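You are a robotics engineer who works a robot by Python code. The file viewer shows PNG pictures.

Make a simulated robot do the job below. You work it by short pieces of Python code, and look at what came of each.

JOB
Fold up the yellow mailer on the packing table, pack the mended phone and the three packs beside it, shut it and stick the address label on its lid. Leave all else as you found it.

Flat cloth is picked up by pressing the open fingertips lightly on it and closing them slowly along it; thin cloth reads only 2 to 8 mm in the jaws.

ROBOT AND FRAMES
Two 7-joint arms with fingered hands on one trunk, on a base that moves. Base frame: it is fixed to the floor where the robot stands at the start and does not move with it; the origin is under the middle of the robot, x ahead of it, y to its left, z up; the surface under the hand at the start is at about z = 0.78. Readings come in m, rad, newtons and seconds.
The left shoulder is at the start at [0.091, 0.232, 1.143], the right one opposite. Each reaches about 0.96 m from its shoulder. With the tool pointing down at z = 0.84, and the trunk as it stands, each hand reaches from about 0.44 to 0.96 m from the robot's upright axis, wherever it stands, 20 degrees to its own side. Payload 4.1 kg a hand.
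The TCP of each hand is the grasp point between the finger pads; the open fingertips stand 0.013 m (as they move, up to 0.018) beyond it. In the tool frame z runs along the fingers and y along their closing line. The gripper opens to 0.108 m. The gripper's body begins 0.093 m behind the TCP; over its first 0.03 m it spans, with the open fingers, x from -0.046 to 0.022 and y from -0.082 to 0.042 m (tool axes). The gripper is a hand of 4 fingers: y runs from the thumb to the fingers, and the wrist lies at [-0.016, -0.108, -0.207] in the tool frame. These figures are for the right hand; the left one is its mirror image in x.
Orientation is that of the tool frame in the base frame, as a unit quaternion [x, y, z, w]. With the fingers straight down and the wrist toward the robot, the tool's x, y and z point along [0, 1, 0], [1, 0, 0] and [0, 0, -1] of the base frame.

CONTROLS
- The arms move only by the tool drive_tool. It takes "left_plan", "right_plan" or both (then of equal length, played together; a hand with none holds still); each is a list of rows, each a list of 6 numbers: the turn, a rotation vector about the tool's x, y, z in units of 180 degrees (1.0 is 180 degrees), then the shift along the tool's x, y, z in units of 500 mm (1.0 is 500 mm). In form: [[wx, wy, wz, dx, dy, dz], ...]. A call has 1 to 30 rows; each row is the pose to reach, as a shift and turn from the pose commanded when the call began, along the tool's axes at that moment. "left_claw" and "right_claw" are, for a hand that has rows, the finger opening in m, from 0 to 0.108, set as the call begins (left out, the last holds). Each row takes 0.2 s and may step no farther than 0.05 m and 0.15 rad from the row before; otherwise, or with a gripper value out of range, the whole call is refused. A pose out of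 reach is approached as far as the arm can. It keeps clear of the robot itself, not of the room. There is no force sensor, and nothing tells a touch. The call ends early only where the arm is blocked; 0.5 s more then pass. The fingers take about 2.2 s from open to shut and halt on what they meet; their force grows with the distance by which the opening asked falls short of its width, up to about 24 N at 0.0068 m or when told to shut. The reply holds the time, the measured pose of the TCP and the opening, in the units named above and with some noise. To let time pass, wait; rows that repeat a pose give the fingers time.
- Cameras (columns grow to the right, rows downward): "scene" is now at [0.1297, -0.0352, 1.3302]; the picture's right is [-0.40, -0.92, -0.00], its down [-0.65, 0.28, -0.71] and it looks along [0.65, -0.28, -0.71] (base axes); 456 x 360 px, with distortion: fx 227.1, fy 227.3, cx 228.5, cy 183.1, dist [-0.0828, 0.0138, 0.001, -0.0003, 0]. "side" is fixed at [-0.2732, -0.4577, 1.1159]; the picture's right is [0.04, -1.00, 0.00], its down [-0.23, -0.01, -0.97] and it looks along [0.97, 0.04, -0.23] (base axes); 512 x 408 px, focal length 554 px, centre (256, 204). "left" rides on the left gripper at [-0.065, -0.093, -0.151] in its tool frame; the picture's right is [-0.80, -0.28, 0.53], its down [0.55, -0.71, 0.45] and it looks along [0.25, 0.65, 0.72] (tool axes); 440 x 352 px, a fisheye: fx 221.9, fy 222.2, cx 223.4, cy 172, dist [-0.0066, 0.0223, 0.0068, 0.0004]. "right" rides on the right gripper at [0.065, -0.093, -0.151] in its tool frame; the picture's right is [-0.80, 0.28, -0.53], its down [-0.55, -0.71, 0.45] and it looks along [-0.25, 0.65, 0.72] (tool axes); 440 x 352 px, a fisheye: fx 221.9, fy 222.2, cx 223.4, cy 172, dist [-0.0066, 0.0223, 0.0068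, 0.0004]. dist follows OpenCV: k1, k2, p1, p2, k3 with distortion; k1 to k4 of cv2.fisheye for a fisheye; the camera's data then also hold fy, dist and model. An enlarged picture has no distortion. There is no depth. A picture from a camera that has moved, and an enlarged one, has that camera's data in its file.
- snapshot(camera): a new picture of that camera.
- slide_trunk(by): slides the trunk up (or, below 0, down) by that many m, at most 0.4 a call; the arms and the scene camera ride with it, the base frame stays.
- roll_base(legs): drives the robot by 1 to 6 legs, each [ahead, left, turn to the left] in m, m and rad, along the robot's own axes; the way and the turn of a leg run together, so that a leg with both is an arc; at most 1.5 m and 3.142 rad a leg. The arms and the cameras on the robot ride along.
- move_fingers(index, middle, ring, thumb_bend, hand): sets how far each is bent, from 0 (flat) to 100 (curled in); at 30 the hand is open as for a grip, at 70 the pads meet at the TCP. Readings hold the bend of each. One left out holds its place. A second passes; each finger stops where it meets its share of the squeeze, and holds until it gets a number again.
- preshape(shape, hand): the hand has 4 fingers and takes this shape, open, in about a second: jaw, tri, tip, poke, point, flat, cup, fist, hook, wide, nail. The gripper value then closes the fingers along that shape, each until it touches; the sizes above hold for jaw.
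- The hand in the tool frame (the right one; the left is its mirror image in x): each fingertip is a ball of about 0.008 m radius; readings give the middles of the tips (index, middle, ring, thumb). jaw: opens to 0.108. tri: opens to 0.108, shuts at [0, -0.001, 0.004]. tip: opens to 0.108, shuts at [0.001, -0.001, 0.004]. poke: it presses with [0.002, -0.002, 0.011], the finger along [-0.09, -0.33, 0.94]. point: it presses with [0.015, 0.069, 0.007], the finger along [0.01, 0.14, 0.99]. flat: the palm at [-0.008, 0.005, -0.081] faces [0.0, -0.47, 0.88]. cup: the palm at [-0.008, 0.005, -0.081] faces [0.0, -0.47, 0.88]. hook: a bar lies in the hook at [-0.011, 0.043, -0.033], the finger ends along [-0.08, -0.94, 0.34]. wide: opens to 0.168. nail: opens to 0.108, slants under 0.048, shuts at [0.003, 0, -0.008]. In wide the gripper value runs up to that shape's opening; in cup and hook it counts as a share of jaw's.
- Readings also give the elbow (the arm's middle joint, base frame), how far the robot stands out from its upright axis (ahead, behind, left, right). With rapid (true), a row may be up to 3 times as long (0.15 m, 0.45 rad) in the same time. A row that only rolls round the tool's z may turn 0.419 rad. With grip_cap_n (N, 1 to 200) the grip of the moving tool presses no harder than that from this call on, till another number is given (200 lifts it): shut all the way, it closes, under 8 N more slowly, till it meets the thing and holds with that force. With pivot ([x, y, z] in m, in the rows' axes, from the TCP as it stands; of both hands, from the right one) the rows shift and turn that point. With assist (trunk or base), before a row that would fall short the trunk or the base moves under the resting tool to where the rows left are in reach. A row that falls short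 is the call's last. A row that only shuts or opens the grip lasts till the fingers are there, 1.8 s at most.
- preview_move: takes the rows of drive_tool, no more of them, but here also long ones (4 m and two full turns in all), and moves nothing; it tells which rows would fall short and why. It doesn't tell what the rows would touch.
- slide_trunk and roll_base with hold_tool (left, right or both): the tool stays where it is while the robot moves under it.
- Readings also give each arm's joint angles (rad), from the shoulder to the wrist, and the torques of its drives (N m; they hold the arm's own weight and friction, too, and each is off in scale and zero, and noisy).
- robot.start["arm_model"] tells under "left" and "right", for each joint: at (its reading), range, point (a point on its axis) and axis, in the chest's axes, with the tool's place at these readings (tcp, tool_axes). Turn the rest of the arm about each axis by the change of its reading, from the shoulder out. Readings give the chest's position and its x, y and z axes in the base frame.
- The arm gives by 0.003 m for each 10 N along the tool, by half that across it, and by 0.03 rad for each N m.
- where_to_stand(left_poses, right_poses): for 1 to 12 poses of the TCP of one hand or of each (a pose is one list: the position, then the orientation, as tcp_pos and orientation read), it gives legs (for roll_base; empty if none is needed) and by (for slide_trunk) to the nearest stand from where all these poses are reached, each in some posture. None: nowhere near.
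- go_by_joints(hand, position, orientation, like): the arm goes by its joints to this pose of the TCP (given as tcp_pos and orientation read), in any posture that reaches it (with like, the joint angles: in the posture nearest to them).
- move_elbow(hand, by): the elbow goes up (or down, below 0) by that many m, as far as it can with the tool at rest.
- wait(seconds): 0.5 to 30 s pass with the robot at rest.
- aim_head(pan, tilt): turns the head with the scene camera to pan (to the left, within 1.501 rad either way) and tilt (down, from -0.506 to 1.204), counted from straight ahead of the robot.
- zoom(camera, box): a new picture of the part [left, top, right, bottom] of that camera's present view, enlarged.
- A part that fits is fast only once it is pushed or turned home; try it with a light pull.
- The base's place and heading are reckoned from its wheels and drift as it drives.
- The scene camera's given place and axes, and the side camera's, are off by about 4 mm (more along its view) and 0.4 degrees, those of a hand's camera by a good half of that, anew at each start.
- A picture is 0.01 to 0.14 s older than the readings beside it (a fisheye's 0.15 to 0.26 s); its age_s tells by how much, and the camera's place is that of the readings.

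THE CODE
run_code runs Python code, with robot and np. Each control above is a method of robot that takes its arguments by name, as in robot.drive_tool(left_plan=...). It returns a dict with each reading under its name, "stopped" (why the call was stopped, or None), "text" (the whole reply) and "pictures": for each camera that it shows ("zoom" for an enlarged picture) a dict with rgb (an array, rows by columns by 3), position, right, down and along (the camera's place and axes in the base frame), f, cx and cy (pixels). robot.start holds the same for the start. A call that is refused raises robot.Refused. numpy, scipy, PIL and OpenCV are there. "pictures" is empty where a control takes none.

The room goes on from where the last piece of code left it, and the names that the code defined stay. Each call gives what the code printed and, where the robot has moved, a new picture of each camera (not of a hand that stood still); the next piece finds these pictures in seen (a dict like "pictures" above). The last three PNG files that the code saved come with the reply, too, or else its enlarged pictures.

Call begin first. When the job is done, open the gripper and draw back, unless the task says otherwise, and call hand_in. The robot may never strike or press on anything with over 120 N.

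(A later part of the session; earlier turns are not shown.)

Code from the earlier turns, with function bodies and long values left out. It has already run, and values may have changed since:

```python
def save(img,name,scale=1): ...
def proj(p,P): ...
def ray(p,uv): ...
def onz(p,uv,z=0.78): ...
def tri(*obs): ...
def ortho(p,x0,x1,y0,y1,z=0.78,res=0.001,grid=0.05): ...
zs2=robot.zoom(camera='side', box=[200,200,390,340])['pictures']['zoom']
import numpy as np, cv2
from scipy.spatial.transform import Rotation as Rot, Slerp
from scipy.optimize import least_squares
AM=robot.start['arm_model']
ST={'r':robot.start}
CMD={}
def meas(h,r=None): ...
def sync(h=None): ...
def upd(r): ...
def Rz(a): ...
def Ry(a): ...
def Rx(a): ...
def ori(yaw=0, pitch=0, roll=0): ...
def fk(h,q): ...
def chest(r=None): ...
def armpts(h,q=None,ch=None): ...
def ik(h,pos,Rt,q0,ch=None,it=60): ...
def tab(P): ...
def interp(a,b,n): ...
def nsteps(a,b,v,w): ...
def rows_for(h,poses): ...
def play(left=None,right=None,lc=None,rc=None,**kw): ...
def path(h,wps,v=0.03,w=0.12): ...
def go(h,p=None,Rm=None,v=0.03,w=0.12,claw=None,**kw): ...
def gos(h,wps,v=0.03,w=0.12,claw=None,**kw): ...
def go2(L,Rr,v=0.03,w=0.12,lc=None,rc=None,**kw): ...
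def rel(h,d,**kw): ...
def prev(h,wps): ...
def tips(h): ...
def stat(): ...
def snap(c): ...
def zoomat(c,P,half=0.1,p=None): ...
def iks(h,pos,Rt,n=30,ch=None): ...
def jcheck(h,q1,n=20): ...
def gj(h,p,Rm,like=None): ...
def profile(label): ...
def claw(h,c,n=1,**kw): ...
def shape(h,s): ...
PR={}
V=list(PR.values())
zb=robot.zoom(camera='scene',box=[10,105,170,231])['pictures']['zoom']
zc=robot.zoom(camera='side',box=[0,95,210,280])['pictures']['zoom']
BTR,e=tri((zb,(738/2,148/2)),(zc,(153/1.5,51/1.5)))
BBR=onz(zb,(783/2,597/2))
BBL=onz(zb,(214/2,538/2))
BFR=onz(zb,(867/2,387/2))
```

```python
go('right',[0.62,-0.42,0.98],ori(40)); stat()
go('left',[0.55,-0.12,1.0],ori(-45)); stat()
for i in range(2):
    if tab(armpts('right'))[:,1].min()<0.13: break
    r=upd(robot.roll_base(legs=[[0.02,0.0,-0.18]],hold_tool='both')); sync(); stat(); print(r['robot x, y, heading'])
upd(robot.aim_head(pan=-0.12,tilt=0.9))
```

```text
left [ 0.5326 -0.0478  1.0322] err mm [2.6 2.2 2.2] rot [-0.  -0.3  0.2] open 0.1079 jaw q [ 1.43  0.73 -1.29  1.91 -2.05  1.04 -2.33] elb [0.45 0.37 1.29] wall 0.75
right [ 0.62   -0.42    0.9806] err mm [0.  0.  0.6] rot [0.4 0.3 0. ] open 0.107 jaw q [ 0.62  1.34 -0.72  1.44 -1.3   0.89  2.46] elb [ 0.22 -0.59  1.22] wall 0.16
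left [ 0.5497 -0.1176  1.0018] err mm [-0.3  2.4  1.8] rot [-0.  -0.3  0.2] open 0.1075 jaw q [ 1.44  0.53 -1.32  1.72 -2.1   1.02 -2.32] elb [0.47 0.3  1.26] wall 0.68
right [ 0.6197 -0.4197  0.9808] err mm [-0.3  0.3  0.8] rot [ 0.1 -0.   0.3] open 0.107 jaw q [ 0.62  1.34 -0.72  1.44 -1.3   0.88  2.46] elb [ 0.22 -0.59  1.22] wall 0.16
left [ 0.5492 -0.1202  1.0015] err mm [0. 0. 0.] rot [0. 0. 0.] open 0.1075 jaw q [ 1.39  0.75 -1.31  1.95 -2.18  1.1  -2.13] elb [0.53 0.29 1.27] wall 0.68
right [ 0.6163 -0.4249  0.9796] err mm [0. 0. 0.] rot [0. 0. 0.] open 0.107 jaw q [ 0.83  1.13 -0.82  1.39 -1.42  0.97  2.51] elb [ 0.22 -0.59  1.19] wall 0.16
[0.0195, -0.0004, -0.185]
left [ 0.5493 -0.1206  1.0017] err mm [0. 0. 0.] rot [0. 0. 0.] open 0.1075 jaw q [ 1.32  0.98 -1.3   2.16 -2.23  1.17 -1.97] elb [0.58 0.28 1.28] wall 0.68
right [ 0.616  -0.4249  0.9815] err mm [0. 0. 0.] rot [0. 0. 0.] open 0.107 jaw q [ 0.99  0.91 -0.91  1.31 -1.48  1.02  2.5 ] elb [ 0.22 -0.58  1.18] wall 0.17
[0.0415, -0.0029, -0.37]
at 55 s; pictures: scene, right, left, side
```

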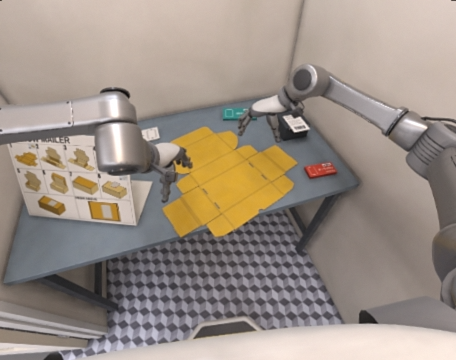

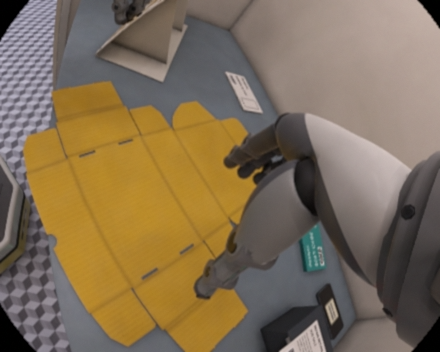

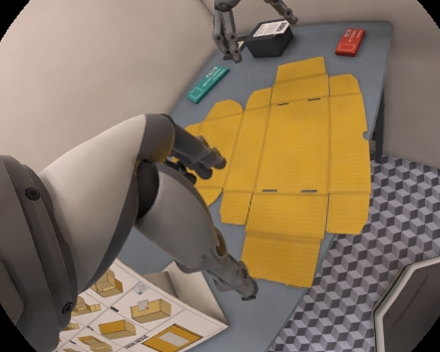

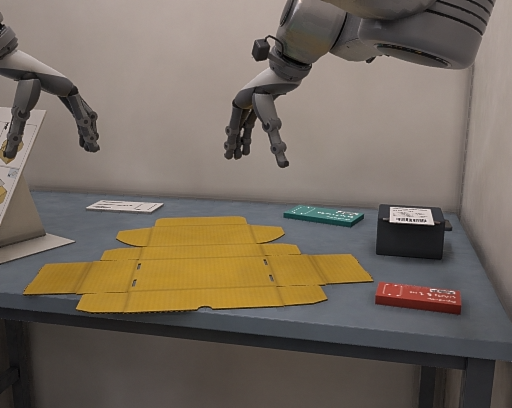

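```python
go('right',[0.62,-0.52,1.0],ori(40))
zs_=robot.zoom(camera='scene',box=[150,112,310,238])['pictures']['zoom']
zl=robot.zoom(camera='left',box=[150,50,440,300])['pictures']['zoom']
zr=robot.zoom(camera='right',box=[10,40,310,290])['pictures']['zoom']
def Mframe(c,yaw): return np.array(c,float),Rz(yaw)
def orthoM(p,c,yaw,u0,u1,v0,v1,z,res=0.0006):
    us=np.arange(u1,u0,-res); vs=np.arange(v1,v0,-res); U,V=np.meshgrid(us,vs,indexing='ij')
    P=np.stack([U,V,np.zeros_like(U)],-1)@Rz(yaw).T+np.array([c[0],c[1],z])
    uv=proj(p,P).astype(np.float32); return cv2.remap(np.ascontiguousarray(p['rgb']),uv[...,0],uv[...,1],cv2.INTER_CUBIC)
for n,p in zip('abc',(zs_,zl,zr)): save(orthoM(p,(0.612,-0.33),9.3,-0.18,0.40,-0.3,0.3,0.784),n+'.png')
```

```text
at 56 s; pictures: scene, right, side, a.png, b.png, c.png
```

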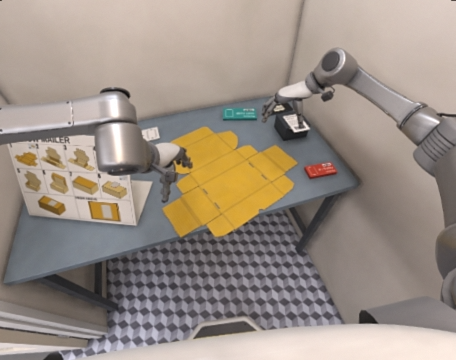

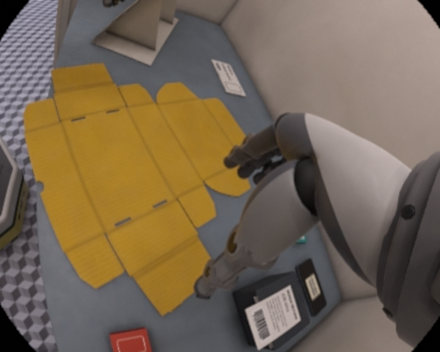

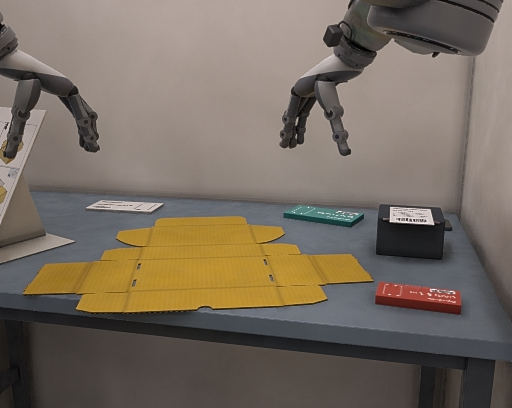

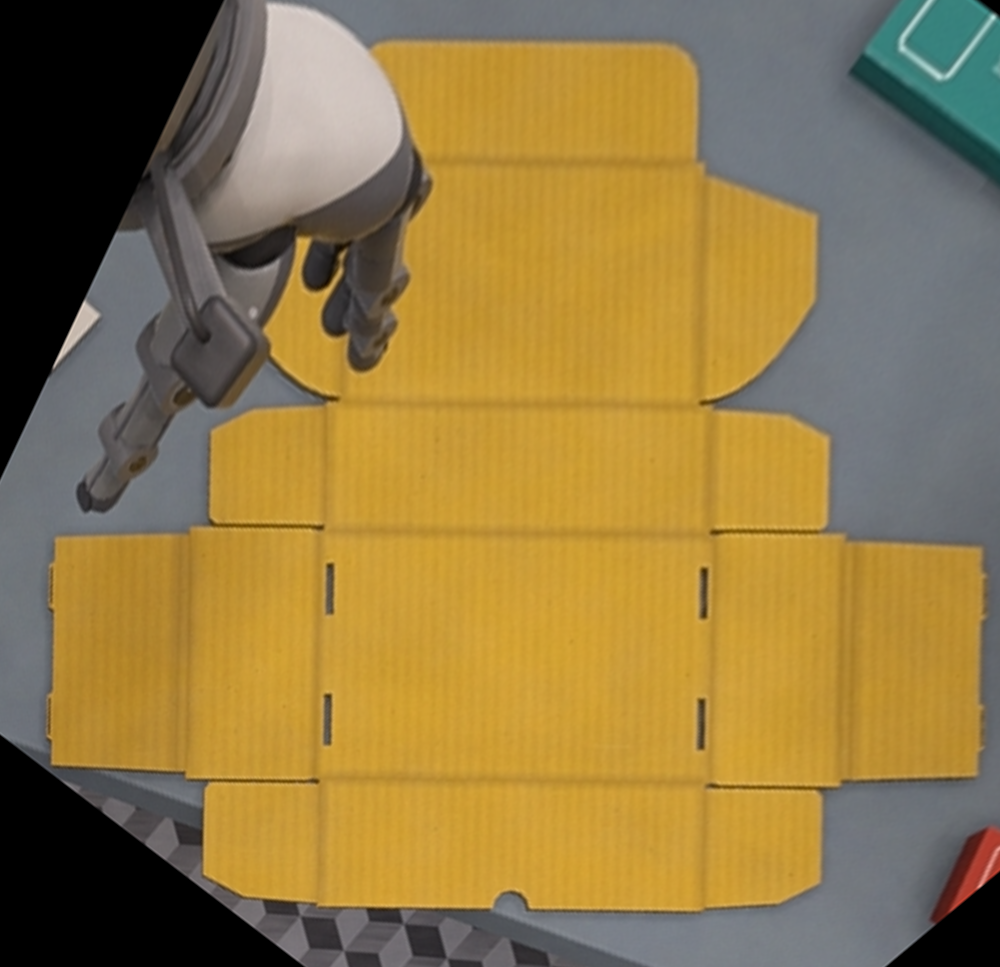

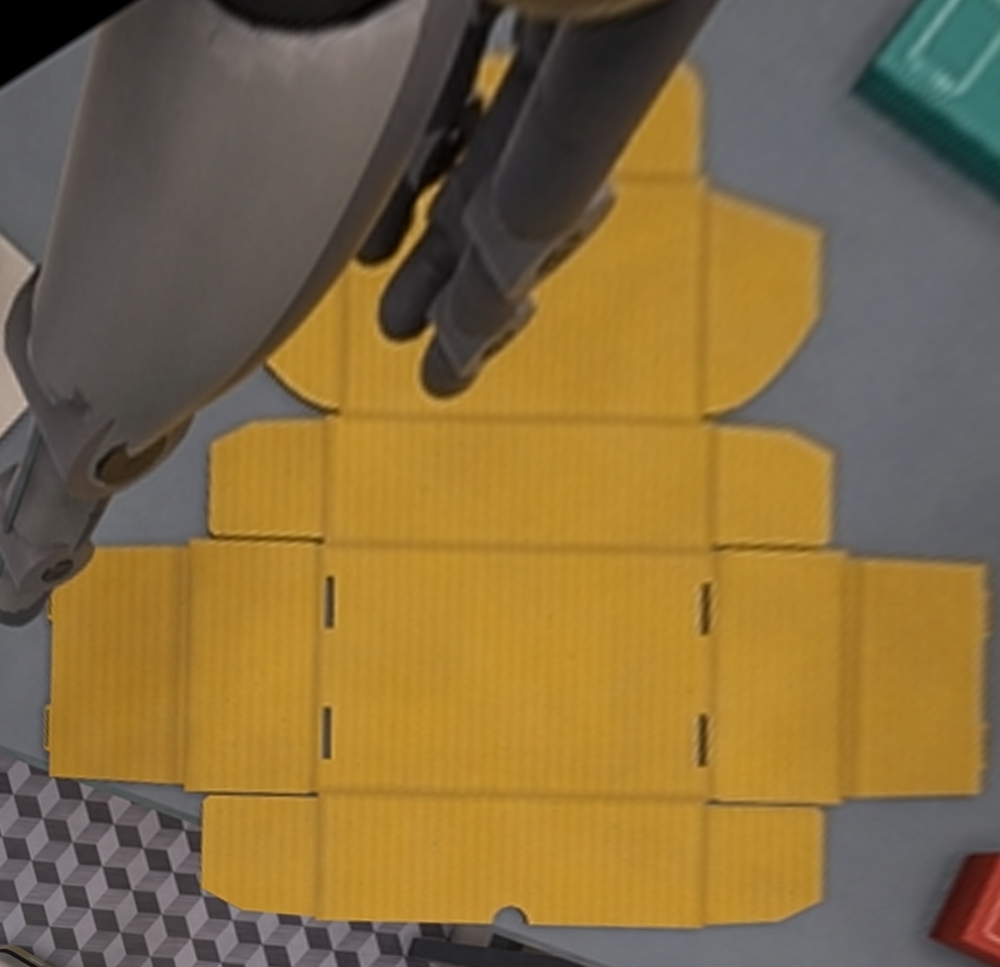

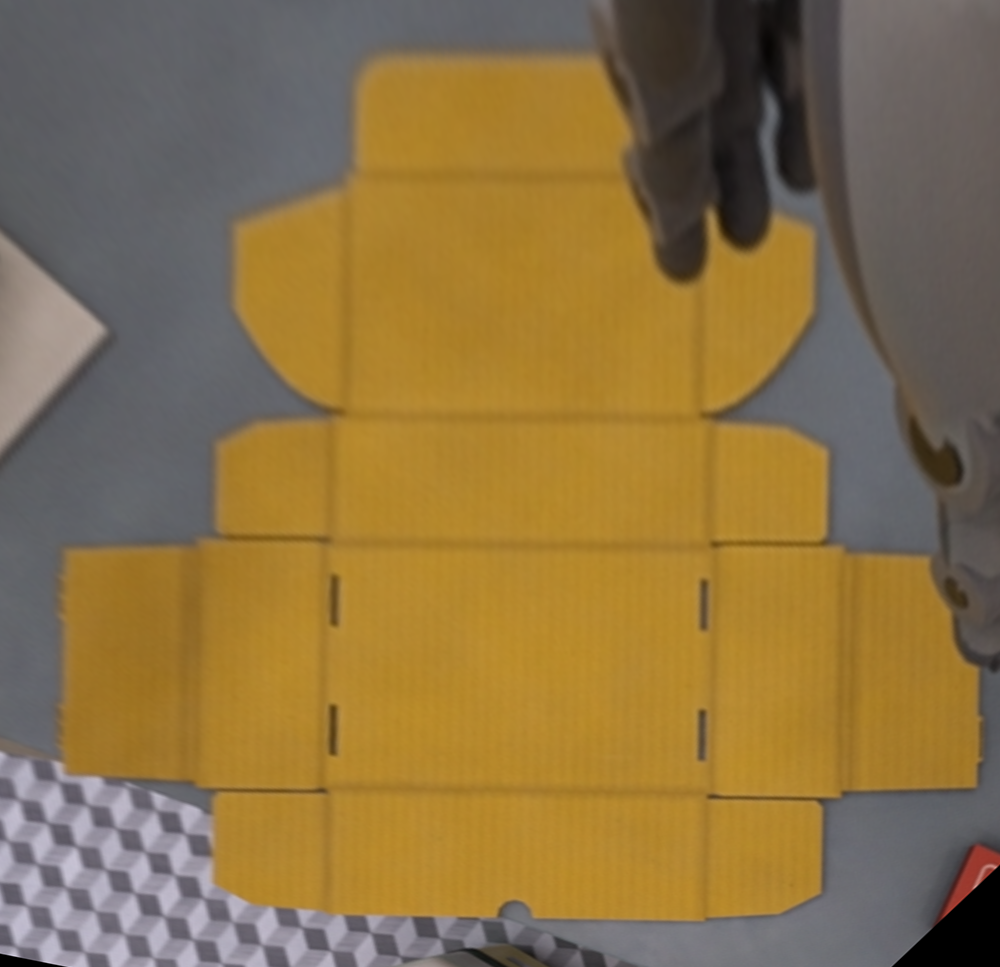

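```python
lib2 = r'''
HU,HV=0.075,0.1172
def T(Rm=None,t=(0,0,0)):
    M=np.eye(4); M[:3,3]=t
    if Rm is not None: M[:3,:3]=Rm
    return M
def hinge(par,org,heading,ang):  # child frame: x outward from the crease, y along it, z = inner face normal
    return par@T(Rz(heading),(org[0],org[1],0))@T(Ry(-ang))
def mirror(poly): return [(x,-y) for x,y in poly]
EAR=[(0,-0.0365),(0.066,-0.0365),(0.069,-0.0335),(0.069,0.020),(0.047,0.0325),(0,0.0355)]  # +y = top of the wall
DUST=[(0,-0.071),(0.012,-0.069),(0.03,-0.059),(0.05,-0.040),(0.068,-0.009),(0.068,0.042),(0,0.065)]
def rect(a,b): return [(0,-b),(a,-b),(a,b),(0,b)]
def panels(s):
    g=lambda k:s.get(k,0.0)
    B=T(Rz(s['yaw'])@Ry(g('pitch'))@Rx(g('roll')),(s['x'],s['y'],s['z'])); P={}
    P['base']=(B,[(-HU,-HV),(HU,-HV),(HU,HV),(-HU,HV)])
    F=hinge(B,(-HU,0),180,g('F')); P['F']=(F,rect(0.076,0.1145))
    K=hinge(B,(HU,0),0,g('B')); P['B']=(K,rect(0.077,0.1145))
    P['FL']=(hinge(F,(0.039,-0.1145),-90,g('FL')),EAR); P['FR']=(hinge(F,(0.039,0.1145),90,g('FR')),mirror(EAR))
    P['BL']=(hinge(K,(0.039,0.1145),90,g('BL')),mirror(EAR)); P['BR']=(hinge(K,(0.039,-0.1145),-90,g('BR')),EAR)
    L=hinge(K,(0.077,0),0,g('L')); P['L']=(L,rect(0.145,0.108))
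    P['T']=(hinge(L,(0.145,0),0,g('T')),[(0,-0.105),(0.056,-0.105),(0.067,-0.1),(0.0715,-0.089),(0.0715,0.089),(0.067,0.1),(0.056,0.105),(0,0.105)])
    P['DL']=(hinge(L,(0.0725,0.108),90,g('DL')),mirror(DUST)); P['DR']=(hinge(L,(0.0725,-0.108),-90,g('DR')),DUST)
    for n,sg in (('L',1),('R',-1)):
        S=hinge(B,(0,sg*HV),sg*90,g('S'+n)); P['S'+n]=(S,rect(0.0785,0.0755))
        Q=hinge(S,(0.0785,0),0,g('I'+n)/2); P['Q'+n]=(Q,rect(0.007,0.0705))
        P['I'+n]=(hinge(Q,(0.007,0),0,g('I'+n)/2),rect(0.0756,0.069))
    return P
def ppt(s,name,x,y,z=0): return (panels(s)[name][0]@np.array([x,y,z,1]))[:3]
def M2W(s,u,v,w=0): return ppt(s,'base',u,v,w)
def W2M(s,P): B=panels(s)['base'][0]; return (np.asarray(P)-B[:3,3])@B[:3,:3]
def edges(s,names=None):
    E=[]
    for k,(M,poly) in panels(s).items():
        if names and k not in names: continue
        Q=np.array([(M@np.array([x,y,0,1]))[:3] for x,y in poly])
        for i in range(len(Q)): E.append((k,i,Q[i],Q[(i+1)%len(Q)]))
    return E
CC={k:np.zeros(6) for k in ('scene','side','left','right')}
def corr(p,c):
    A=np.array([p['right'],p['down'],p['along']],float).T; U,_,Vt=np.linalg.svd(A); A=U@Vt
    q=dict(p); q['position']=np.asarray(p['position'])+A@c[3:]; A2=A@Rot.from_rotvec(c[:3]).as_matrix()
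    q['right'],q['down'],q['along']=A2.T; return q
def cam(c,box=None):
    p=robot.snapshot(camera=c)['pictures'][c] if box is None else robot.zoom(camera=c,box=[int(b) for b in box])['pictures']['zoom']
    return corr(p,CC[c])
def zat(c,P,half=0.1): return corr(zoomat(c,P,half),CC[c])
def over(p,s=None,scale=2,pts=(),names=None,gain=1.15):
    im=cv2.resize(np.ascontiguousarray(p['rgb']),None,fx=scale,fy=scale,interpolation=cv2.INTER_CUBIC); im=np.clip(im*gain,0,255).astype(np.uint8)
    if s is not None:
        for k,i,a,b in edges(s,names):
            uv=(proj(p,np.linspace(a,b,8))+0.5)*scale-0.5
            if np.abs(uv).max()<5000: cv2.polylines(im,[(uv*16).astype(np.int32)],False,(0,60,255),1,cv2.LINE_AA,4)
    for P in pts:
        u=(proj(p,P)+0.5)*scale-0.5; cv2.circle(im,(int(u[0]),int(u[1])),max(2,int(0.008*p['f']*scale/np.linalg.norm(P-p['position']))),(255,0,0),1,cv2.LINE_AA)
    return im
def ymask(p):
    a=p['rgb'].astype(np.float32); return cv2.GaussianBlur((a[...,0]-a[...,2])/(a[...,0]+a[...,2]+20),(0,0),0.7)
'''
open('lib2.py','w').write(lib2); exec(lib2)
from scipy.ndimage import map_coordinates
S=dict(x=0.6116,y=-0.340,z=0.784,yaw=8.7)
zd=robot.zoom(camera='side',box=[15,130,385,400])['pictures']['zoom']
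obs=[('scene',zs_),('left',zl),('right',zr),('side',zd)]
go2([([0.5,-0.2,0.95],ori(-20))],[([0.70,-0.42,0.95],ori(75))])
upd(robot.wait(seconds=0.5))
obs+=[('left',robot.zoom(camera='left',box=[150,40,440,300])['pictures']['zoom']),('right',robot.zoom(camera='right',box=[10,80,310,340])['pictures']['zoom'])]
go2([([0.62,-0.13,0.95],ori(-70))],[([0.53,-0.50,0.95],ori(15))])
upd(robot.wait(seconds=0.5))
obs+=[('left',robot.zoom(camera='left',box=[150,80,440,340])['pictures']['zoom']),('right',robot.zoom(camera='right',box=[10,20,310,280])['pictures']['zoom'])]
stat()
OUT={'F':[1],'FL':[2,3,4],'FR':[2,3,4],'BL':[2,3,4],'BR':[2,3,4],'T':[0,3,6],'DL':[4,5],'DR':[4,5],'IL':[0,1,2],'IR':[0,1,2]}
def samples(s):
    L=[]
    for k,i,a,b in edges(s):
        if i in OUT.get(k,[]):
            n=max(2,int(np.linalg.norm(b-a)/0.012))
            for t in (np.arange(n)+0.5)/n*0.8+0.1: L.append((a+(b-a)*t,(b-a)/np.linalg.norm(b-a)))
    return np.array([l[0] for l in L]),np.array([l[1] for l in L])
def match(p,s,rng_=10):
    X,D=samples(s); m=ymask(p); uv=proj(p,X); d=proj(p,X+0.001*D)-uv; d/=np.linalg.norm(d,axis=1)[:,None]; n=np.stack([-d[:,1],d[:,0]],1)
    ts=np.arange(-rng_,rng_+.01,0.25); res=[]
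    g=p['rgb'].astype(np.float32)[...,0]
    for j in range(len(X)):
        q=uv[j]+ts[:,None]*n[j]
        if q.min()<2 or q[:,0].max()>m.shape[1]-3 or q[:,1].max()>m.shape[0]-3: continue
        v=map_coordinates(m,[q[:,1],q[:,0]],order=1)
        if not((v[0]>0.4 and v[-1]<0.05) or (v[-1]>0.4 and v[0]<0.05)): continue
        gv=np.abs(np.gradient(map_coordinates(g,[q[:,1],q[:,0]],order=3))); k0=np.argmax(np.abs(np.gradient(v))); w=gv*np.exp(-((ts-ts[k0])/1.5)**2)
        res.append((j,uv[j]+(w@ts/w.sum())*n[j],n[j]))
    return np.array([r[0] for r in res]),np.array([r[1] for r in res]),np.array([r[2] for r in res])
names=list(CC); x=np.r_[np.zeros(24),0.6116,-0.34,0.784,8.7,np.zeros(6*len(obs))]
def unpack(x): return dict(x=x[24],y=x[25],z=x[26],yaw=x[27])
def cc(x,i,c): return x[6*names.index(c):6*names.index(c)+6]+x[28+6*i:34+6*i]
for it,rg in enumerate([10,6,4]):
    Ms=[match(corr(p,cc(x,i,c)),unpack(x),rg) for i,(c,p) in enumerate(obs)]
    def f(x):
        X,_=samples(unpack(x)); R_=[]
        for i,((c,p),(j,q,n)) in enumerate(zip(obs,Ms)):
            e=((proj(corr(p,cc(x,i,c)),X[j])-q)*n).sum(1)/0.8; R_.append(np.sign(e)*np.sqrt(2*(np.sqrt(1+e*e)-1))*0.5)
        for k,c in enumerate(names):
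            sg=0.55 if c in('left','right') else 1.0
            if c=='side': sg=1.5
            R_.append(x[6*k:6*k+6]/(np.array([.005,.005,.005,.003,.003,.005])*sg))
        R_.append(x[28:]/np.tile([.0015,.0015,.0015,.0005,.0005,.0005],len(obs)))
        return np.concatenate(R_)
    o=least_squares(f,x,x_scale=np.r_[np.full(27,0.003),0.3,np.full(6*len(obs),0.001)]); x=o.x; print([len(m[0]) for m in Ms],o.cost,x[24:28])
print(x[:24].reshape(4,6)); S=unpack(x)
for k,c in enumerate(names): CC[c]=x[6*k:6*k+6].copy()
tp=list(tips('left'))+list(tips('right'))
save(over(cam('scene',[140,100,330,250]),S,2,tp),'a.png'); save(over(cam('side',[10,80,390,380]),S,2,tp),'b.png')
```

```text
left [ 0.619  -0.1303  0.9511] err mm [-1.  -0.3  1.1] rot [-0.   0.1  0.3] open 0.1075 jaw q [ 1.32  1.   -1.51  1.78 -1.83  0.62 -2.82] elb [0.58 0.29 1.28] wall 0.68
right [ 0.5289 -0.4992  0.9524] err mm [-1.1  0.8  2.4] rot [-0.2 -0.4  0.1] open 0.107 jaw q [ 0.8   1.19 -0.89  1.6  -1.69  0.81  3.01] elb [ 0.1  -0.63  1.2 ] wall 0.10
[117, 100, 117, 116, 92, 105, 85, 104] 81.73141503379111 [ 0.6127 -0.3384  0.784   8.3218]
[120, 103, 117, 136, 93, 105, 83, 104] 63.99963784635795 [ 0.6127 -0.3384  0.7842  8.2957]
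[121, 102, 118, 136, 97, 102, 84, 104] 57.79722188862552 [ 0.6125 -0.3383  0.7841  8.3052]
[[-0.0024  0.001   0.004   0.0026  0.0021 -0.0011]
 [-0.0042  0.0068 -0.0023  0.0026 -0.0021  0.0009]
 [-0.002  -0.0016 -0.0007 -0.     -0.0007  0.0028]
 [ 0.0012  0.0001  0.0027 -0.0001 -0.0007 -0.0005]]
at 61 s; pictures: scene, right, left, side, a.png, b.png
```

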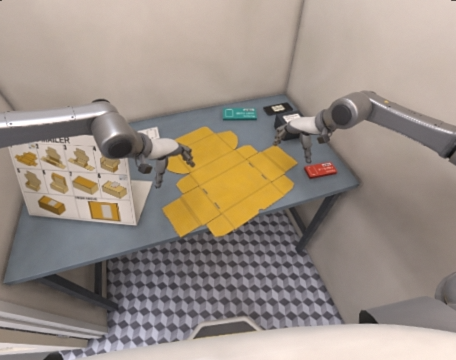

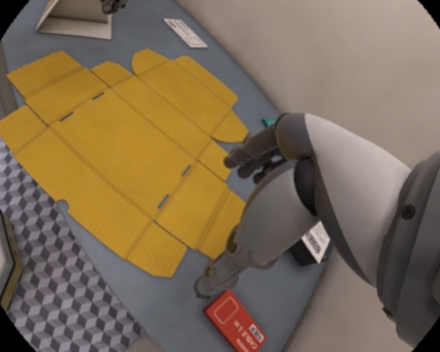

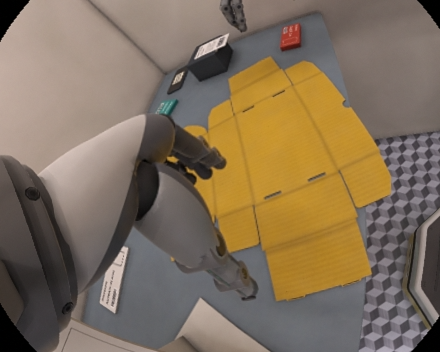

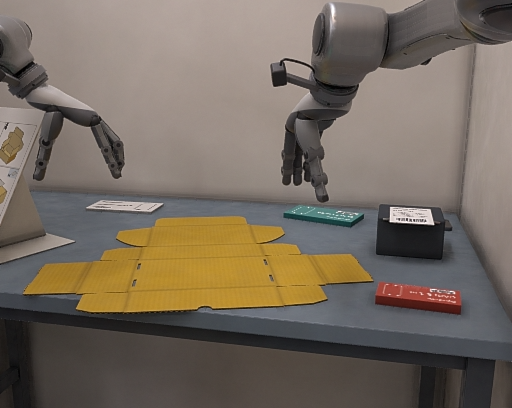

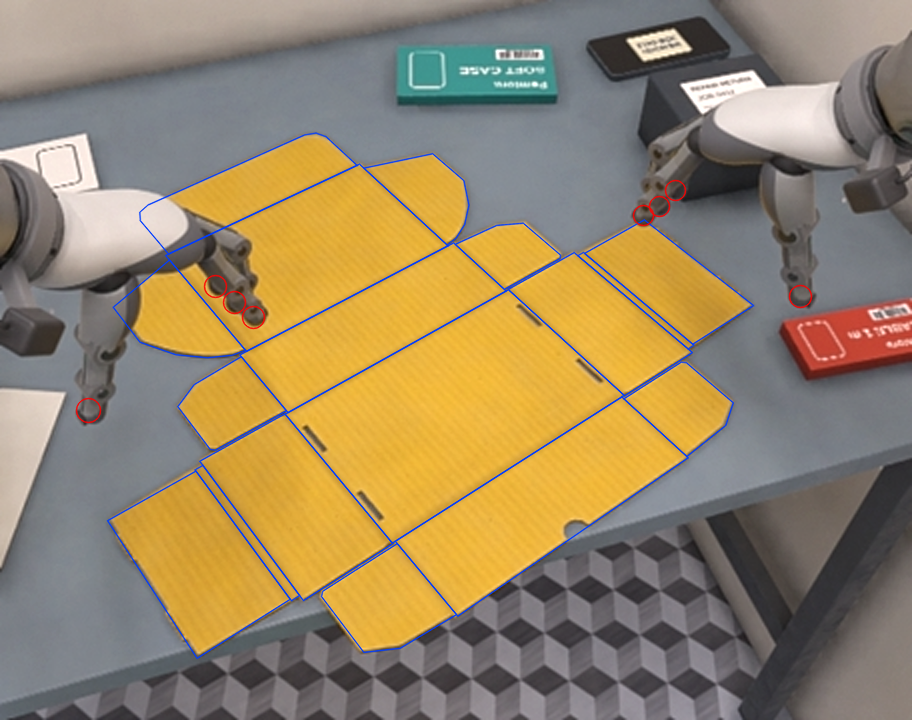

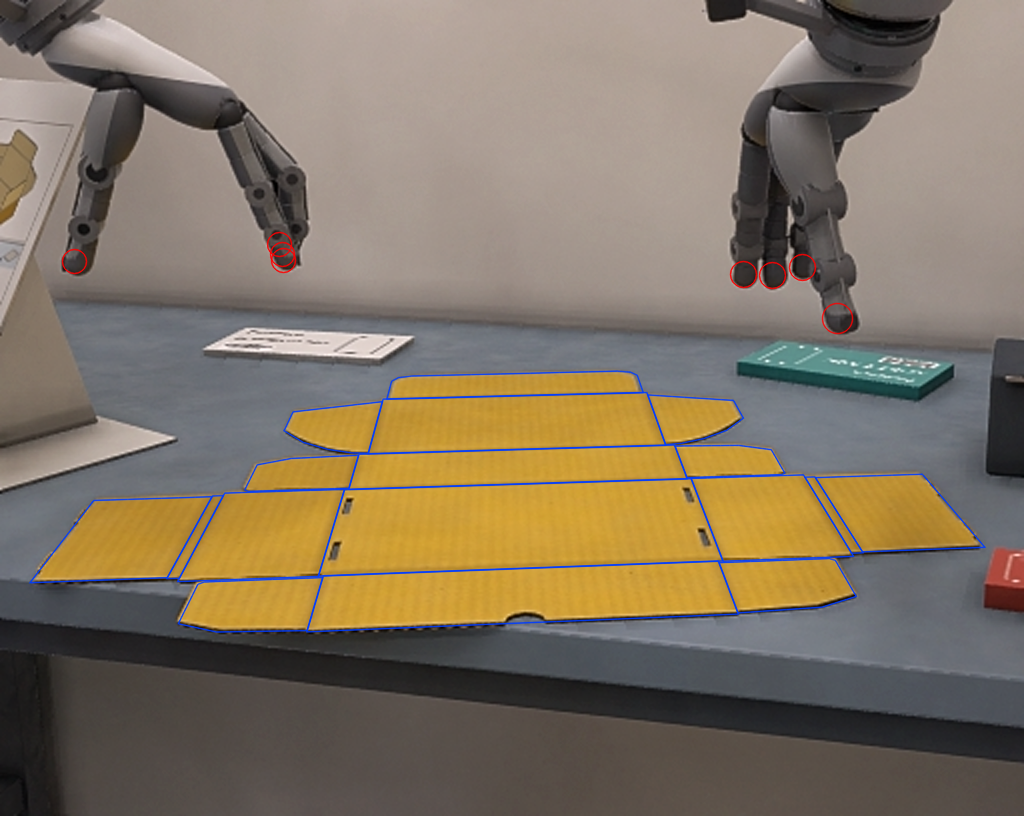

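```python
lib3=r'''
BBR=np.array([0.617,0.05,0.781]); BTR=np.array([0.739,-0.028,1.049]); BDIR=np.array([0.537,0.844,0])
BOARD=np.array([BBR+(BTR-BBR)*a+BDIR*b for a in np.linspace(0,1,12) for b in np.linspace(0,0.42,15)])
def body(h,q,ch=None):
    c,C=ch or chest(); p,Rm,pts,_=fk(h,q); p=C@p+c; Rm=C@Rm; pts=pts@C.T+c; sx=1 if h=='right' else -1
    L=[(a,0.06) for a in np.linspace(pts[2],pts[3],4)]+[(pts[3],0.08)]+[(a,0.05) for a in np.linspace(pts[4],pts[5],5)]+[(pts[5],0.065),(pts[6],0.045)]
    for t,r_ in (((0.065,-0.093,-0.151),0.025),((-0.012,-0.04,-0.125),0.033),((-0.012,0.02,-0.095),0.035)):
        L.append((p+Rm@(np.array(t)*[sx,1,1]),r_))
    return np.array([l[0] for l in L]),np.array([l[1] for l in L])
def clear(h,q,ch=None):
    P,r_=body(h,q,ch); t=tab(P)
    wall=min((t[:,1]+0.012-r_).min(),(0.71-t[:,0]-r_).min(),(1.31-t[:,1]-r_).min())
    board=(np.linalg.norm(P[:,None]-BOARD[None],axis=2)-r_[:,None]).min()
    dt=np.hypot(np.maximum(0,-t[:,0]),np.maximum(0,P[:,2]-0.781))-r_
    return wall,board,dt.min()
def sim(h,poses,q=None,ch=None):
    q=np.array(ST['r'][h+'_joint angles'] if q is None else q); lo,hi=np.array(AM[h]['range']).T; o=[];Q=[]
    for p,Rm in poses:
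        q,e=ik(h,p,Rm,q,ch); o.append((e,np.minimum(q-lo,hi-q).min())+clear(h,q,ch)); Q.append(q)
    o=np.array(o); return dict(err=o[:,0].max(),lim=o[:,1].min(),wall=o[:,2].min(),board=o[:,3].min(),table=o[:,4].min(),q=q,Q=Q)
def fmt(d): return ' '.join('%s %.3f'%(k,d[k]) for k in ('err','lim','wall','board','table'))+' q '+str(np.round(d['q'],2))
if 'play0' not in globals(): play0=play
def play(left=None,right=None,lc=None,rc=None,force=False,**kw):
    for h,pl in (('left',left),('right',right)):
        if pl and not force:
            d=sim(h,pl[::max(1,len(pl)//25)]+[pl[-1]])
            if d['err']>0.003 or d['wall']<0.02 or d['board']<0.015 or d['table']<0.005: raise RuntimeError('guard %s: %s'%(h,fmt(d)))
    return play0(left=left,right=right,lc=lc,rc=rc,**kw)
def stat():
    r=ST['r']
    for h in ('left','right'):
        p,Rm=meas(h)
        print(h,np.round(p,4),'err',np.round((p-CMD[h][0])*1e3,1),'rot',np.round(np.degrees(Rot.from_matrix(Rm@CMD[h][1].T).as_rotvec()),1),r[h+'_shape'],r[h+'_opening'],'q',np.round(r[h+'_joint angles'],2),'elb',np.round(r[h+'_elbow'],2),'clr',np.round(clear(h,r[h+'_joint angles']),2))
def dense(wps,v=0.04,w=0.14):
    out=[wps[0]]
    for a,b in zip(wps[:-1],wps[1:]): out+=interp(a,b,nsteps(a,b,v,w))
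    return out
def best(h,wps,n=25,ch=None,top=4):
    pl=dense(wps); res=[]
    for m,q,A in iks(h,pl[0][0],pl[0][1],n,ch):
        d=sim(h,pl,q,ch); d['q0']=q; d['elb']=A[3]
        d['score']=min(d['lim'],0.5)-50*d['err']+4*min(d['wall'],0.1)+4*min(d['board'],0.05)+4*min(d['table'],0.03); res.append(d)
    res.sort(key=lambda d:-d['score'])
    for d in res[:top]: print(h,'q0',np.round(d['q0'],2),'elb',np.round(d['elb'],2),fmt(d))
    if not res: print(h,'no IK')
    return res
def ft(h,i): return np.array(ST['r'][h+'_fingertips'][i],float)
def at(P,Rm,off): return (np.asarray(P,float)-Rm@np.asarray(off,float),Rm)
def settle(h):
    tgt=CMD[h]; upd(robot.wait(seconds=0.5)); sync(h); go(h,*tgt)
def fingers(h,**k): return upd(robot.move_fingers(hand=h,**k))
'''
open('lib3.py','w').write(lib3); exec(lib3)
stat()
def arcF(a,v,r=0.062,s=None):
    s=dict(s or S); s['F']=a; return ppt(s,'F',r,-v,-0.011)
RL=ori(-30); offL=[0.012,0.113,-0.018]
wl=[at(arcF(-2,0.09,0.11)+[0,0,0.08],RL,offL),at(arcF(-2,0.09,0.11),RL,offL)]+[at(arcF(a,0.09 if a<30 else 0.04),RL,offL) for a in range(0,140,15)]
bl=best('left',wl); print(fmt(sim('left',path('left',wl))))
for yw in (50,70):
    wr=[(M2W(S,0.035,-0.07,0.12),ori(yw)),(M2W(S,0.035,-0.07,0.01),ori(yw))]
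    br=best('right',wr); print(fmt(sim('right',path('right',wr))))
```

```text
left [ 0.619  -0.1303  0.9511] err [-1.  -0.3  1.1] rot [-0.   0.1  0.3] jaw 0.1075 q [ 1.32  1.   -1.51  1.78 -1.83  0.62 -2.82] elb [0.58 0.29 1.28] clr [0.14 0.1  0.23]
right [ 0.5289 -0.4992  0.9524] err [-1.1  0.8  2.4] rot [-0.2 -0.4  0.1] jaw 0.107 q [ 0.8   1.19 -0.89  1.6  -1.69  0.81  3.01] elb [ 0.1  -0.63  1.2 ] clr [0.04 0.48 0.23]
left q0 [ 1.35  0.08 -2.06  2.18  0.47 -1.69  2.49] elb [ 0.51 -0.02  1.16] err 0.000 lim 0.320 wall 0.354 board 0.158 table 0.084 q [ 1.43  0.28 -2.08  1.95  0.45 -1.28  2.3 ]
left q0 [ 0.02 -0.06 -1.25  1.97 -0.57 -1.69  0.94] elb [0.19 0.13 0.89] err 0.000 lim 0.313 wall 0.322 board 0.278 table 0.084 q [ 0.27 -0.04 -0.96  1.78 -0.3  -1.54  0.86]
left q0 [ 1.37  0.05 -1.75  1.97 -2.53  1.65 -0.97] elb [ 0.51 -0.04  1.17] err 0.000 lim 0.206 wall 0.355 board 0.164 table 0.084 q [ 1.43  0.27 -1.77  1.74 -2.5   1.26 -1.21]
left q0 [ 1.09  0.14 -1.92  2.15  0.3  -1.82  2.21] elb [0.5  0.04 1.08] err 0.000 lim 0.184 wall 0.337 board 0.147 table 0.084 q [ 1.2   0.34 -1.86  1.94  0.36 -1.42  2.04]
err 0.000 lim 0.020 wall 0.156 board 0.127 table 0.084 q [ 1.19  0.33 -1.52  1.76 -2.64  1.41 -1.47]
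right q0 [ 0.77  0.4  -0.34  1.37  1.08 -1.45 -0.7 ] elb [ 0.27 -0.46  1.04] err 0.000 lim 0.555 wall 0.231 board 0.340 table 0.073 q [ 0.73  0.33 -0.39  1.13  1.06 -1.27 -0.89]
right q0 [ 0.89  0.58 -0.61  0.96 -1.68  1.2   2.11] elb [ 0.27 -0.51  1.1 ] err 0.000 lim 0.667 wall 0.181 board 0.340 table 0.073 q [ 0.83  0.46 -0.61  0.7  -1.67  1.08  1.86]
right q0 [ 1.22  0.82 -1.37  1.41  1.83 -0.74 -0.61] elb [ 0.28 -0.55  1.22] err 0.000 lim 1.017 wall 0.138 board 0.340 table 0.073 q [ 1.08  0.66 -1.36  1.17  1.85 -0.69 -0.8 ]
right q0 [ 0.95  0.66 -0.84  0.96 -1.48  1.09  2.11] elb [ 0.27 -0.52  1.12] err 0.000 lim 0.669 wall 0.165 board 0.340 table 0.073 q [ 0.87  0.51 -0.83  0.7  -1.46  0.99  1.86]
err 0.000 lim 0.159 wall 0.050 board 0.340 table 0.073 q [ 0.9   0.53 -0.93  0.71 -1.37  0.96  1.86]
right q0 [ 0.92  0.48 -0.53  1.17  1.4  -1.47 -1.05] elb [ 0.29 -0.48  1.09] err 0.000 lim 0.533 wall 0.214 board 0.334 table 0.073 q [ 0.9   0.37 -0.57  0.87  1.37 -1.33 -1.29]
right q0 [ 0.93  0.51 -0.58  1.18  1.45 -1.44 -1.04] elb [ 0.29 -0.48  1.1 ] err 0.000 lim 0.567 wall 0.207 board 0.334 table 0.073 q [ 0.91  0.39 -0.62  0.88  1.42 -1.31 -1.28]
right q0 [ 1.06  0.64 -0.92  1.18  1.74 -1.22 -1.05] elb [ 0.29 -0.52  1.15] err 0.000 lim 0.783 wall 0.176 board 0.334 table 0.073 q [ 1.    0.48 -0.94  0.88  1.72 -1.15 -1.28]
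right q0 [ 1.1   0.67 -1.01  1.18  1.8  -1.18 -1.06] elb [ 0.3  -0.52  1.17] err 0.000 lim 0.831 wall 0.172 board 0.334 table 0.073 q [ 1.02  0.5  -1.01  0.88  1.79 -1.12 -1.29]
err 0.000 lim 0.199 wall 0.047 board 0.334 table 0.073 q [ 1.01  0.4  -0.95  0.35 -1.26  1.22  1.38]
at 61 s; pictures: none, as the robot has not moved
```

```python
def jsim(h,q1,n=25):
    q0=np.array(ST['r'][h+'_joint angles']); o=[];zs=[]
    for s in np.linspace(0,1,n):
        q=q0+(np.array(q1)-q0)*s; o.append(clear(h,q)); zs.append(armpts(h,q)[-1])
    zs=np.array(zs); return np.round(np.min(o,0),3),np.round(zs.min(0),2),np.round(zs.max(0),2)
go2([([0.5,-0.02,1.02],ori(-45))],[([0.62,-0.40,1.0],ori(50))]); stat()
qr,e=ik('right',[0.62,-0.40,1.0],ori(60),[1.06,0.64,-0.92,1.18,1.74,-1.22,-1.05]); print(np.round(qr,2),e,jsim('right',qr))
ql,e=ik('left',[0.48,-0.08,1.0],ori(-35),[1.35,0.3,-1.8,2.0,0.5,-1.2,2.0]); print(np.round(ql,2),e,jsim('left',ql))
```

```text
left [ 0.5012 -0.0209  1.0196] err [ 1.2 -0.9 -0.4] rot [-0.   0.1 -0.2] jaw 0.1075 q [ 1.32  1.26 -1.32  2.46 -2.22  1.14 -1.9 ] elb [0.54 0.37 1.32] clr [0.07 0.19 0.3 ]
right [ 0.6199 -0.3999  0.9984] err [-0.1  0.1 -1.6] rot [-0.1 -0.3  0.2] jaw 0.107 q [ 1.03  0.86 -0.9   1.27 -1.4   1.11  2.32] elb [ 0.23 -0.57  1.18] clr [0.11 0.34 0.28]
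[ 1.06  0.87 -0.9   1.59  1.7  -1.16 -0.62] 3.4492910979336136e-05 (array([0.113, 0.331, 0.279]), array([ 0.62, -0.5 ,  1.  ]), array([ 0.8 , -0.34,  1.25]))
[ 2.07  0.7  -2.55  2.49  0.22 -0.91  2.56] 0.02897208628422036 (array([0.068, 0.19 , 0.268]), array([ 0.28, -0.17,  0.99]), array([ 0.5 , -0.02,  1.11]))
at 63 s; pictures: scene, right, left, side
```

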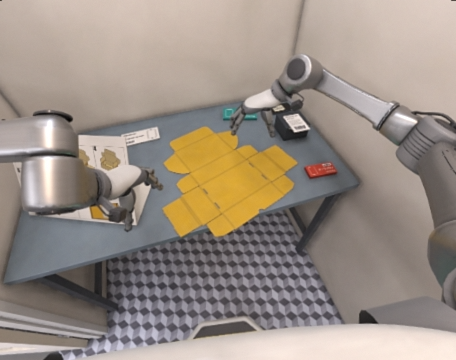

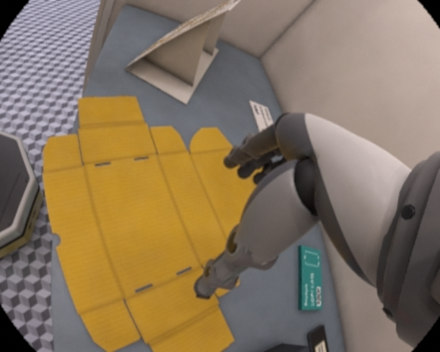

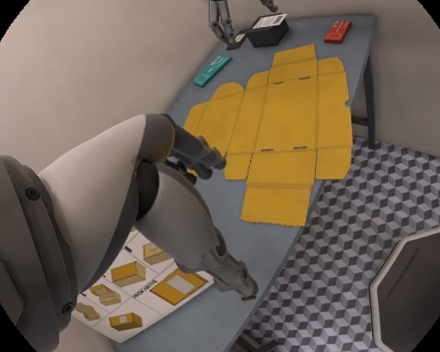

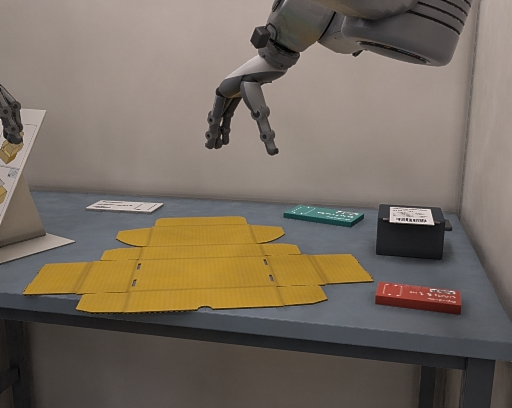

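```python
p=cam('scene'); print('table left corner',tab(onz(p,(4,282),0.781)), 'right corner',onz(p,(360,184),0.781),tab(onz(p,(360,184),0.781)))
gj('right',np.array([0.62,-0.40,1.0]),ori(60),like=qr); stat()
go('right',[0.66,-0.48,1.0],ori(60))
go('left',[0.53,-0.14,1.0],ori(-35))
ql,e=ik('left',[0.53,-0.14,1.0],ori(-35),[1.35,0.3,-1.8,2.0,0.5,-1.2,2.0]); print(np.round(ql,2),e,jsim('left',ql)); stat()
```

```text
table left corner [0.0166 1.2733] right corner [ 0.3814 -0.7734  0.781 ] [-0.0047  0.0059]
left [ 0.5013 -0.0208  1.0196] err [ 1.3 -0.8 -0.4] rot [-0.   0.1 -0.2] jaw 0.1075 q [ 1.31  1.26 -1.32  2.46 -2.22  1.14 -1.9 ] elb [0.54 0.37 1.32] clr [0.07 0.19 0.3 ]
right [ 0.6204 -0.4007  1.0007] err [ 0.4 -0.7  0.7] rot [0.1 0.1 0.2] jaw 0.107 q [ 1.06  0.87 -0.89  1.6   1.7  -1.17 -0.62] elb [ 0.24 -0.58  1.19] clr [0.11 0.34 0.28]
[ 1.51  0.87 -1.81  2.43  0.56 -1.29  1.9 ] 1.5341722826383286e-05 (array([0.2  , 0.188, 0.261]), array([ 0.29, -0.28,  1.  ]), array([ 0.53, -0.14,  1.19]))
left [ 0.5279 -0.1411  0.9983] err [-2.1 -1.1 -1.7] rot [0.4 0.2 0. ] jaw 0.1075 q [ 1.36  0.85 -1.31  2.17 -2.28  1.39 -1.7 ] elb [0.59 0.23 1.27] clr [0.2  0.19 0.28]
right [ 0.6603 -0.4807  0.9989] err [ 0.3 -0.7 -1.1] rot [ 0.2  0.2 -0. ] jaw 0.107 q [ 1.13  0.79 -0.85  1.2   1.78 -1.3  -0.91] elb [ 0.27 -0.55  1.2 ] clr [0.14 0.41 0.28]
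at 70 s; pictures: scene, right, left, side
```

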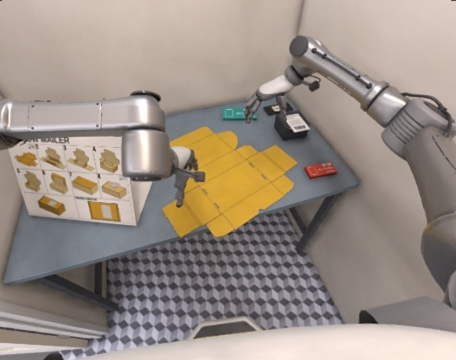

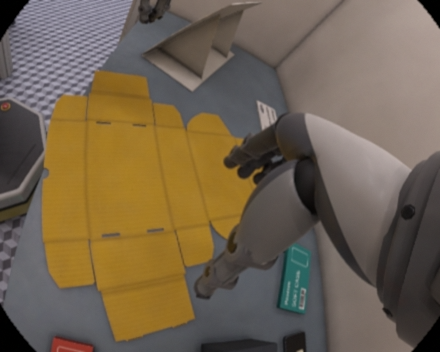

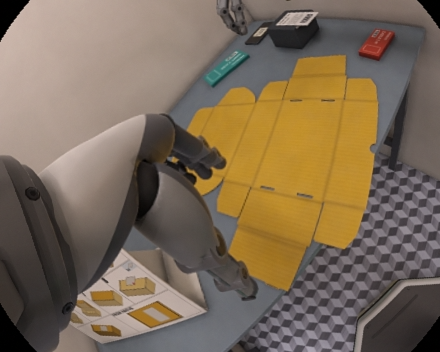

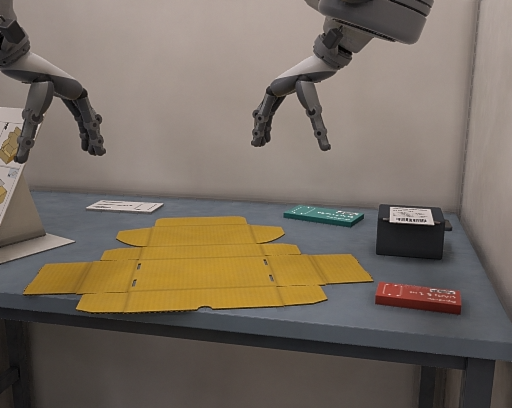

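```python
lib3=lib3.replace('1.31-t','1.28-t').replace("if 'play0' not in globals(): play0=play",""); open('lib3.py','w').write(lib3); exec(lib3)
try:
    gj('left',np.array([0.53,-0.14,1.0]),ori(-35),like=ql)
except robot.Refused as ex: print(ex)
stat()
go('right',M2W(S,0.04,-0.06,0.04),ori(75),claw=0.05); settle('right')
def touch(h,z0,z1,step=0.001):
    for z in np.arange(z0,z1-1e-6,-step):
        p=CMD[h][0].copy(); p[2]=z; go(h,p); r=ST['r']
        print('%.4f'%z,'err',np.round((meas(h)[0]-CMD[h][0])*1e3,1),'tipz',np.round(tips(h)[:,2],4),r[h+'_bend'],np.round(r[h+'_joint torques'],1))
go('right',M2W(S,0.04,-0.06,0.018))
touch('right',0.801,0.793)
```

```text
left [ 0.531  -0.1401  0.9997] err [ 1.  -0.1 -0.3] rot [ 0.   0.  -0.1] jaw 0.1075 q [ 1.44  0.88 -1.74  2.44  0.55 -1.34  1.86] elb [0.59 0.23 1.3 ] clr [0.17 0.19 0.28]
right [ 0.6602 -0.4804  0.9993] err [ 0.2 -0.4 -0.7] rot [ 0.2  0.2 -0. ] jaw 0.107 q [ 1.13  0.79 -0.86  1.2   1.78 -1.29 -0.91] elb [ 0.27 -0.56  1.21] clr [0.14 0.41 0.28]
0.8010 err [-1.7 -0.6  1.6] tipz [0.7981 0.799  0.8025 0.8003] [51.0, 52.0, 51.0, 51.0] [23.4  6.2  6.2  3.8  0.1  0.3  0. ]
0.8000 err [-0.3 -0.7  0.2] tipz [0.7958 0.7967 0.8001 0.7978] [51.0, 52.0, 51.0, 51.0] [23.5  7.2  6.7  4.2 -0.   0.3  0.1]
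0.7990 err [-0.3 -1.3 -0.8] tipz [0.7938 0.7947 0.7981 0.7958] [51.0, 52.0, 51.0, 51.0] [24.4  6.1  6.5  3.3 -0.   0.3  0. ]
0.7980 err [-0.9 -1.2 -0.7] tipz [0.7929 0.7938 0.7972 0.7949] [51.0, 52.0, 51.0, 51.0] [24.1  6.1  6.6  3.4 -0.1  0.4  0. ]
0.7970 err [-0.5 -1.7  0.7] tipz [0.7933 0.7942 0.7976 0.7953] [51.0, 52.0, 51.0, 51.0] [24.2  6.6  6.2  3.6  0.1  0.2  0. ]
0.7960 err [-0.3 -1.4  1.7] tipz [0.7933 0.7942 0.7976 0.7953] [51.0, 52.0, 51.0, 51.0] [23.8  7.1  5.8  4.1 -0.   0.3  0.1]
0.7950 err [-0.4 -0.6  1. ] tipz [0.7916 0.7925 0.796  0.7935] [52.0, 52.0, 51.0, 51.0] [22.7  5.5  6.1  3.5 -0.1 -0.  -0. ]
0.7940 err [-0.3 -0.6  1.8] tipz [0.792  0.7923 0.7958 0.7933] [52.0, 52.0, 51.0, 52.0] [22.   5.1  5.5  3.6 -0.   0.1  0. ]
0.7930 err [-0.3 -0.3  2.6] tipz [0.7913 0.7921 0.7955 0.7932] [52.0, 52.0, 51.0, 51.0] [21.5  5.2  4.7  3.2 -0.2  0.2  0.1]
at 84 s; pictures: scene, right, side
```

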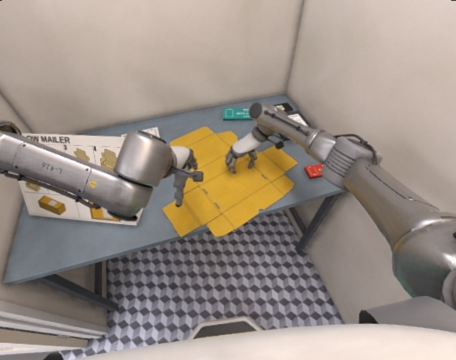

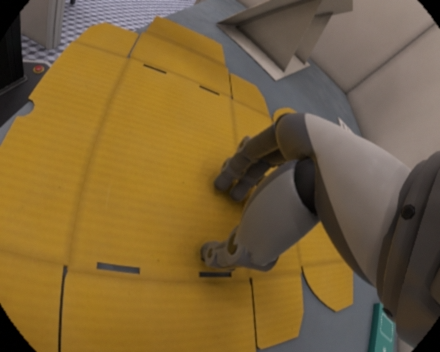

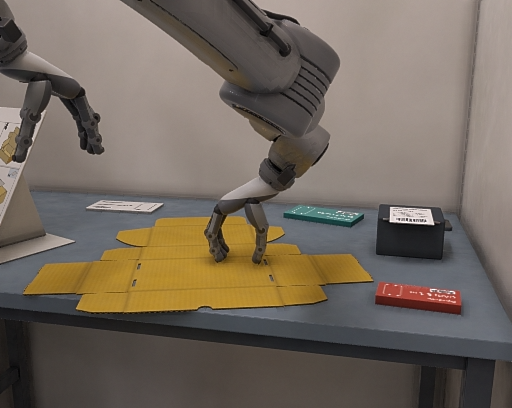

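```python
touch('right',0.7915,0.7915)
shape('left','flat'); upd(robot.wait(seconds=1.5)); print(ST['r']['left_fingertips'],ST['r']['left_bend'])
offL=ft('left',1)
w0=[at(arcF(-2,0.09,0.11)+[0,0,0.08],RL,offL),at(arcF(-2,0.09,0.10),RL,offL)]
print(fmt(sim('left',path('left',w0))))
gos('left',w0); settle('left'); stat(); print(W2M(S,tips('left')))
def look(s=None,P=None,half=0.2,cams=('scene','side'),names=None,scale=1.6,tp=True):
    s=S if s is None else s
    P=M2W(s,0,0,0.04) if P is None else P
    t=(list(tips('left'))+list(tips('right'))) if tp else []
    global LP; LP={}
    for n,c in zip('abc',cams):
        LP[c]=zat(c,P,half); save(over(LP[c],s if names!=[] else None,scale,t,names),n+'.png')
look(P=arcF(0,0.05),half=0.15,cams=('side',),names=[])
```

```text
0.7915 err [ 0.3 -1.4  4.9] tipz [0.7921 0.7929 0.7964 0.7939] [51.0, 52.0, 51.0, 51.0] [19.   5.8  3.8  3.1 -0.6  0.6 -0.2]
[[-0.0121, 0.1033, -0.027], [0.0111, 0.1146, -0.0212], [0.035, 0.1063, -0.0258], [-0.0135, 0.0529, -0.0302]] [0.0, 0.0, 0.0, 30.0]
err 0.000 lim 0.085 wall 0.188 board 0.149 table 0.113 q [ 1.06  0.12 -2.08  1.95  0.23 -1.63  2.29]
left [ 0.3221 -0.2278  0.7479] err [ 0.1 -1.  -0.5] rot [-0.1 -0.1  0.2] flat 0.0 q [ 1.06  0.12 -2.08  1.96  0.23 -1.64  2.3 ] elb [0.49 0.03 1.06] clr [0.33 0.15 0.12]
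right [ 0.6613 -0.3938  0.7964] err [ 0.5 -1.9  4.9] rot [ 0.1 -0.2  0.2] jaw 0.0497 q [ 1.03  0.44 -0.94  0.81  1.73 -1.22 -1.38] elb [ 0.32 -0.46  1.11] clr [0.24 0.34 0.08]
[[-0.1977  0.078  -0.009 ]
 [-0.1744  0.0893 -0.0148]
 [-0.1662  0.1132 -0.0102]
 [-0.2376  0.107  -0.0065]]
at 91 s; pictures: scene, left, side, a.png
```

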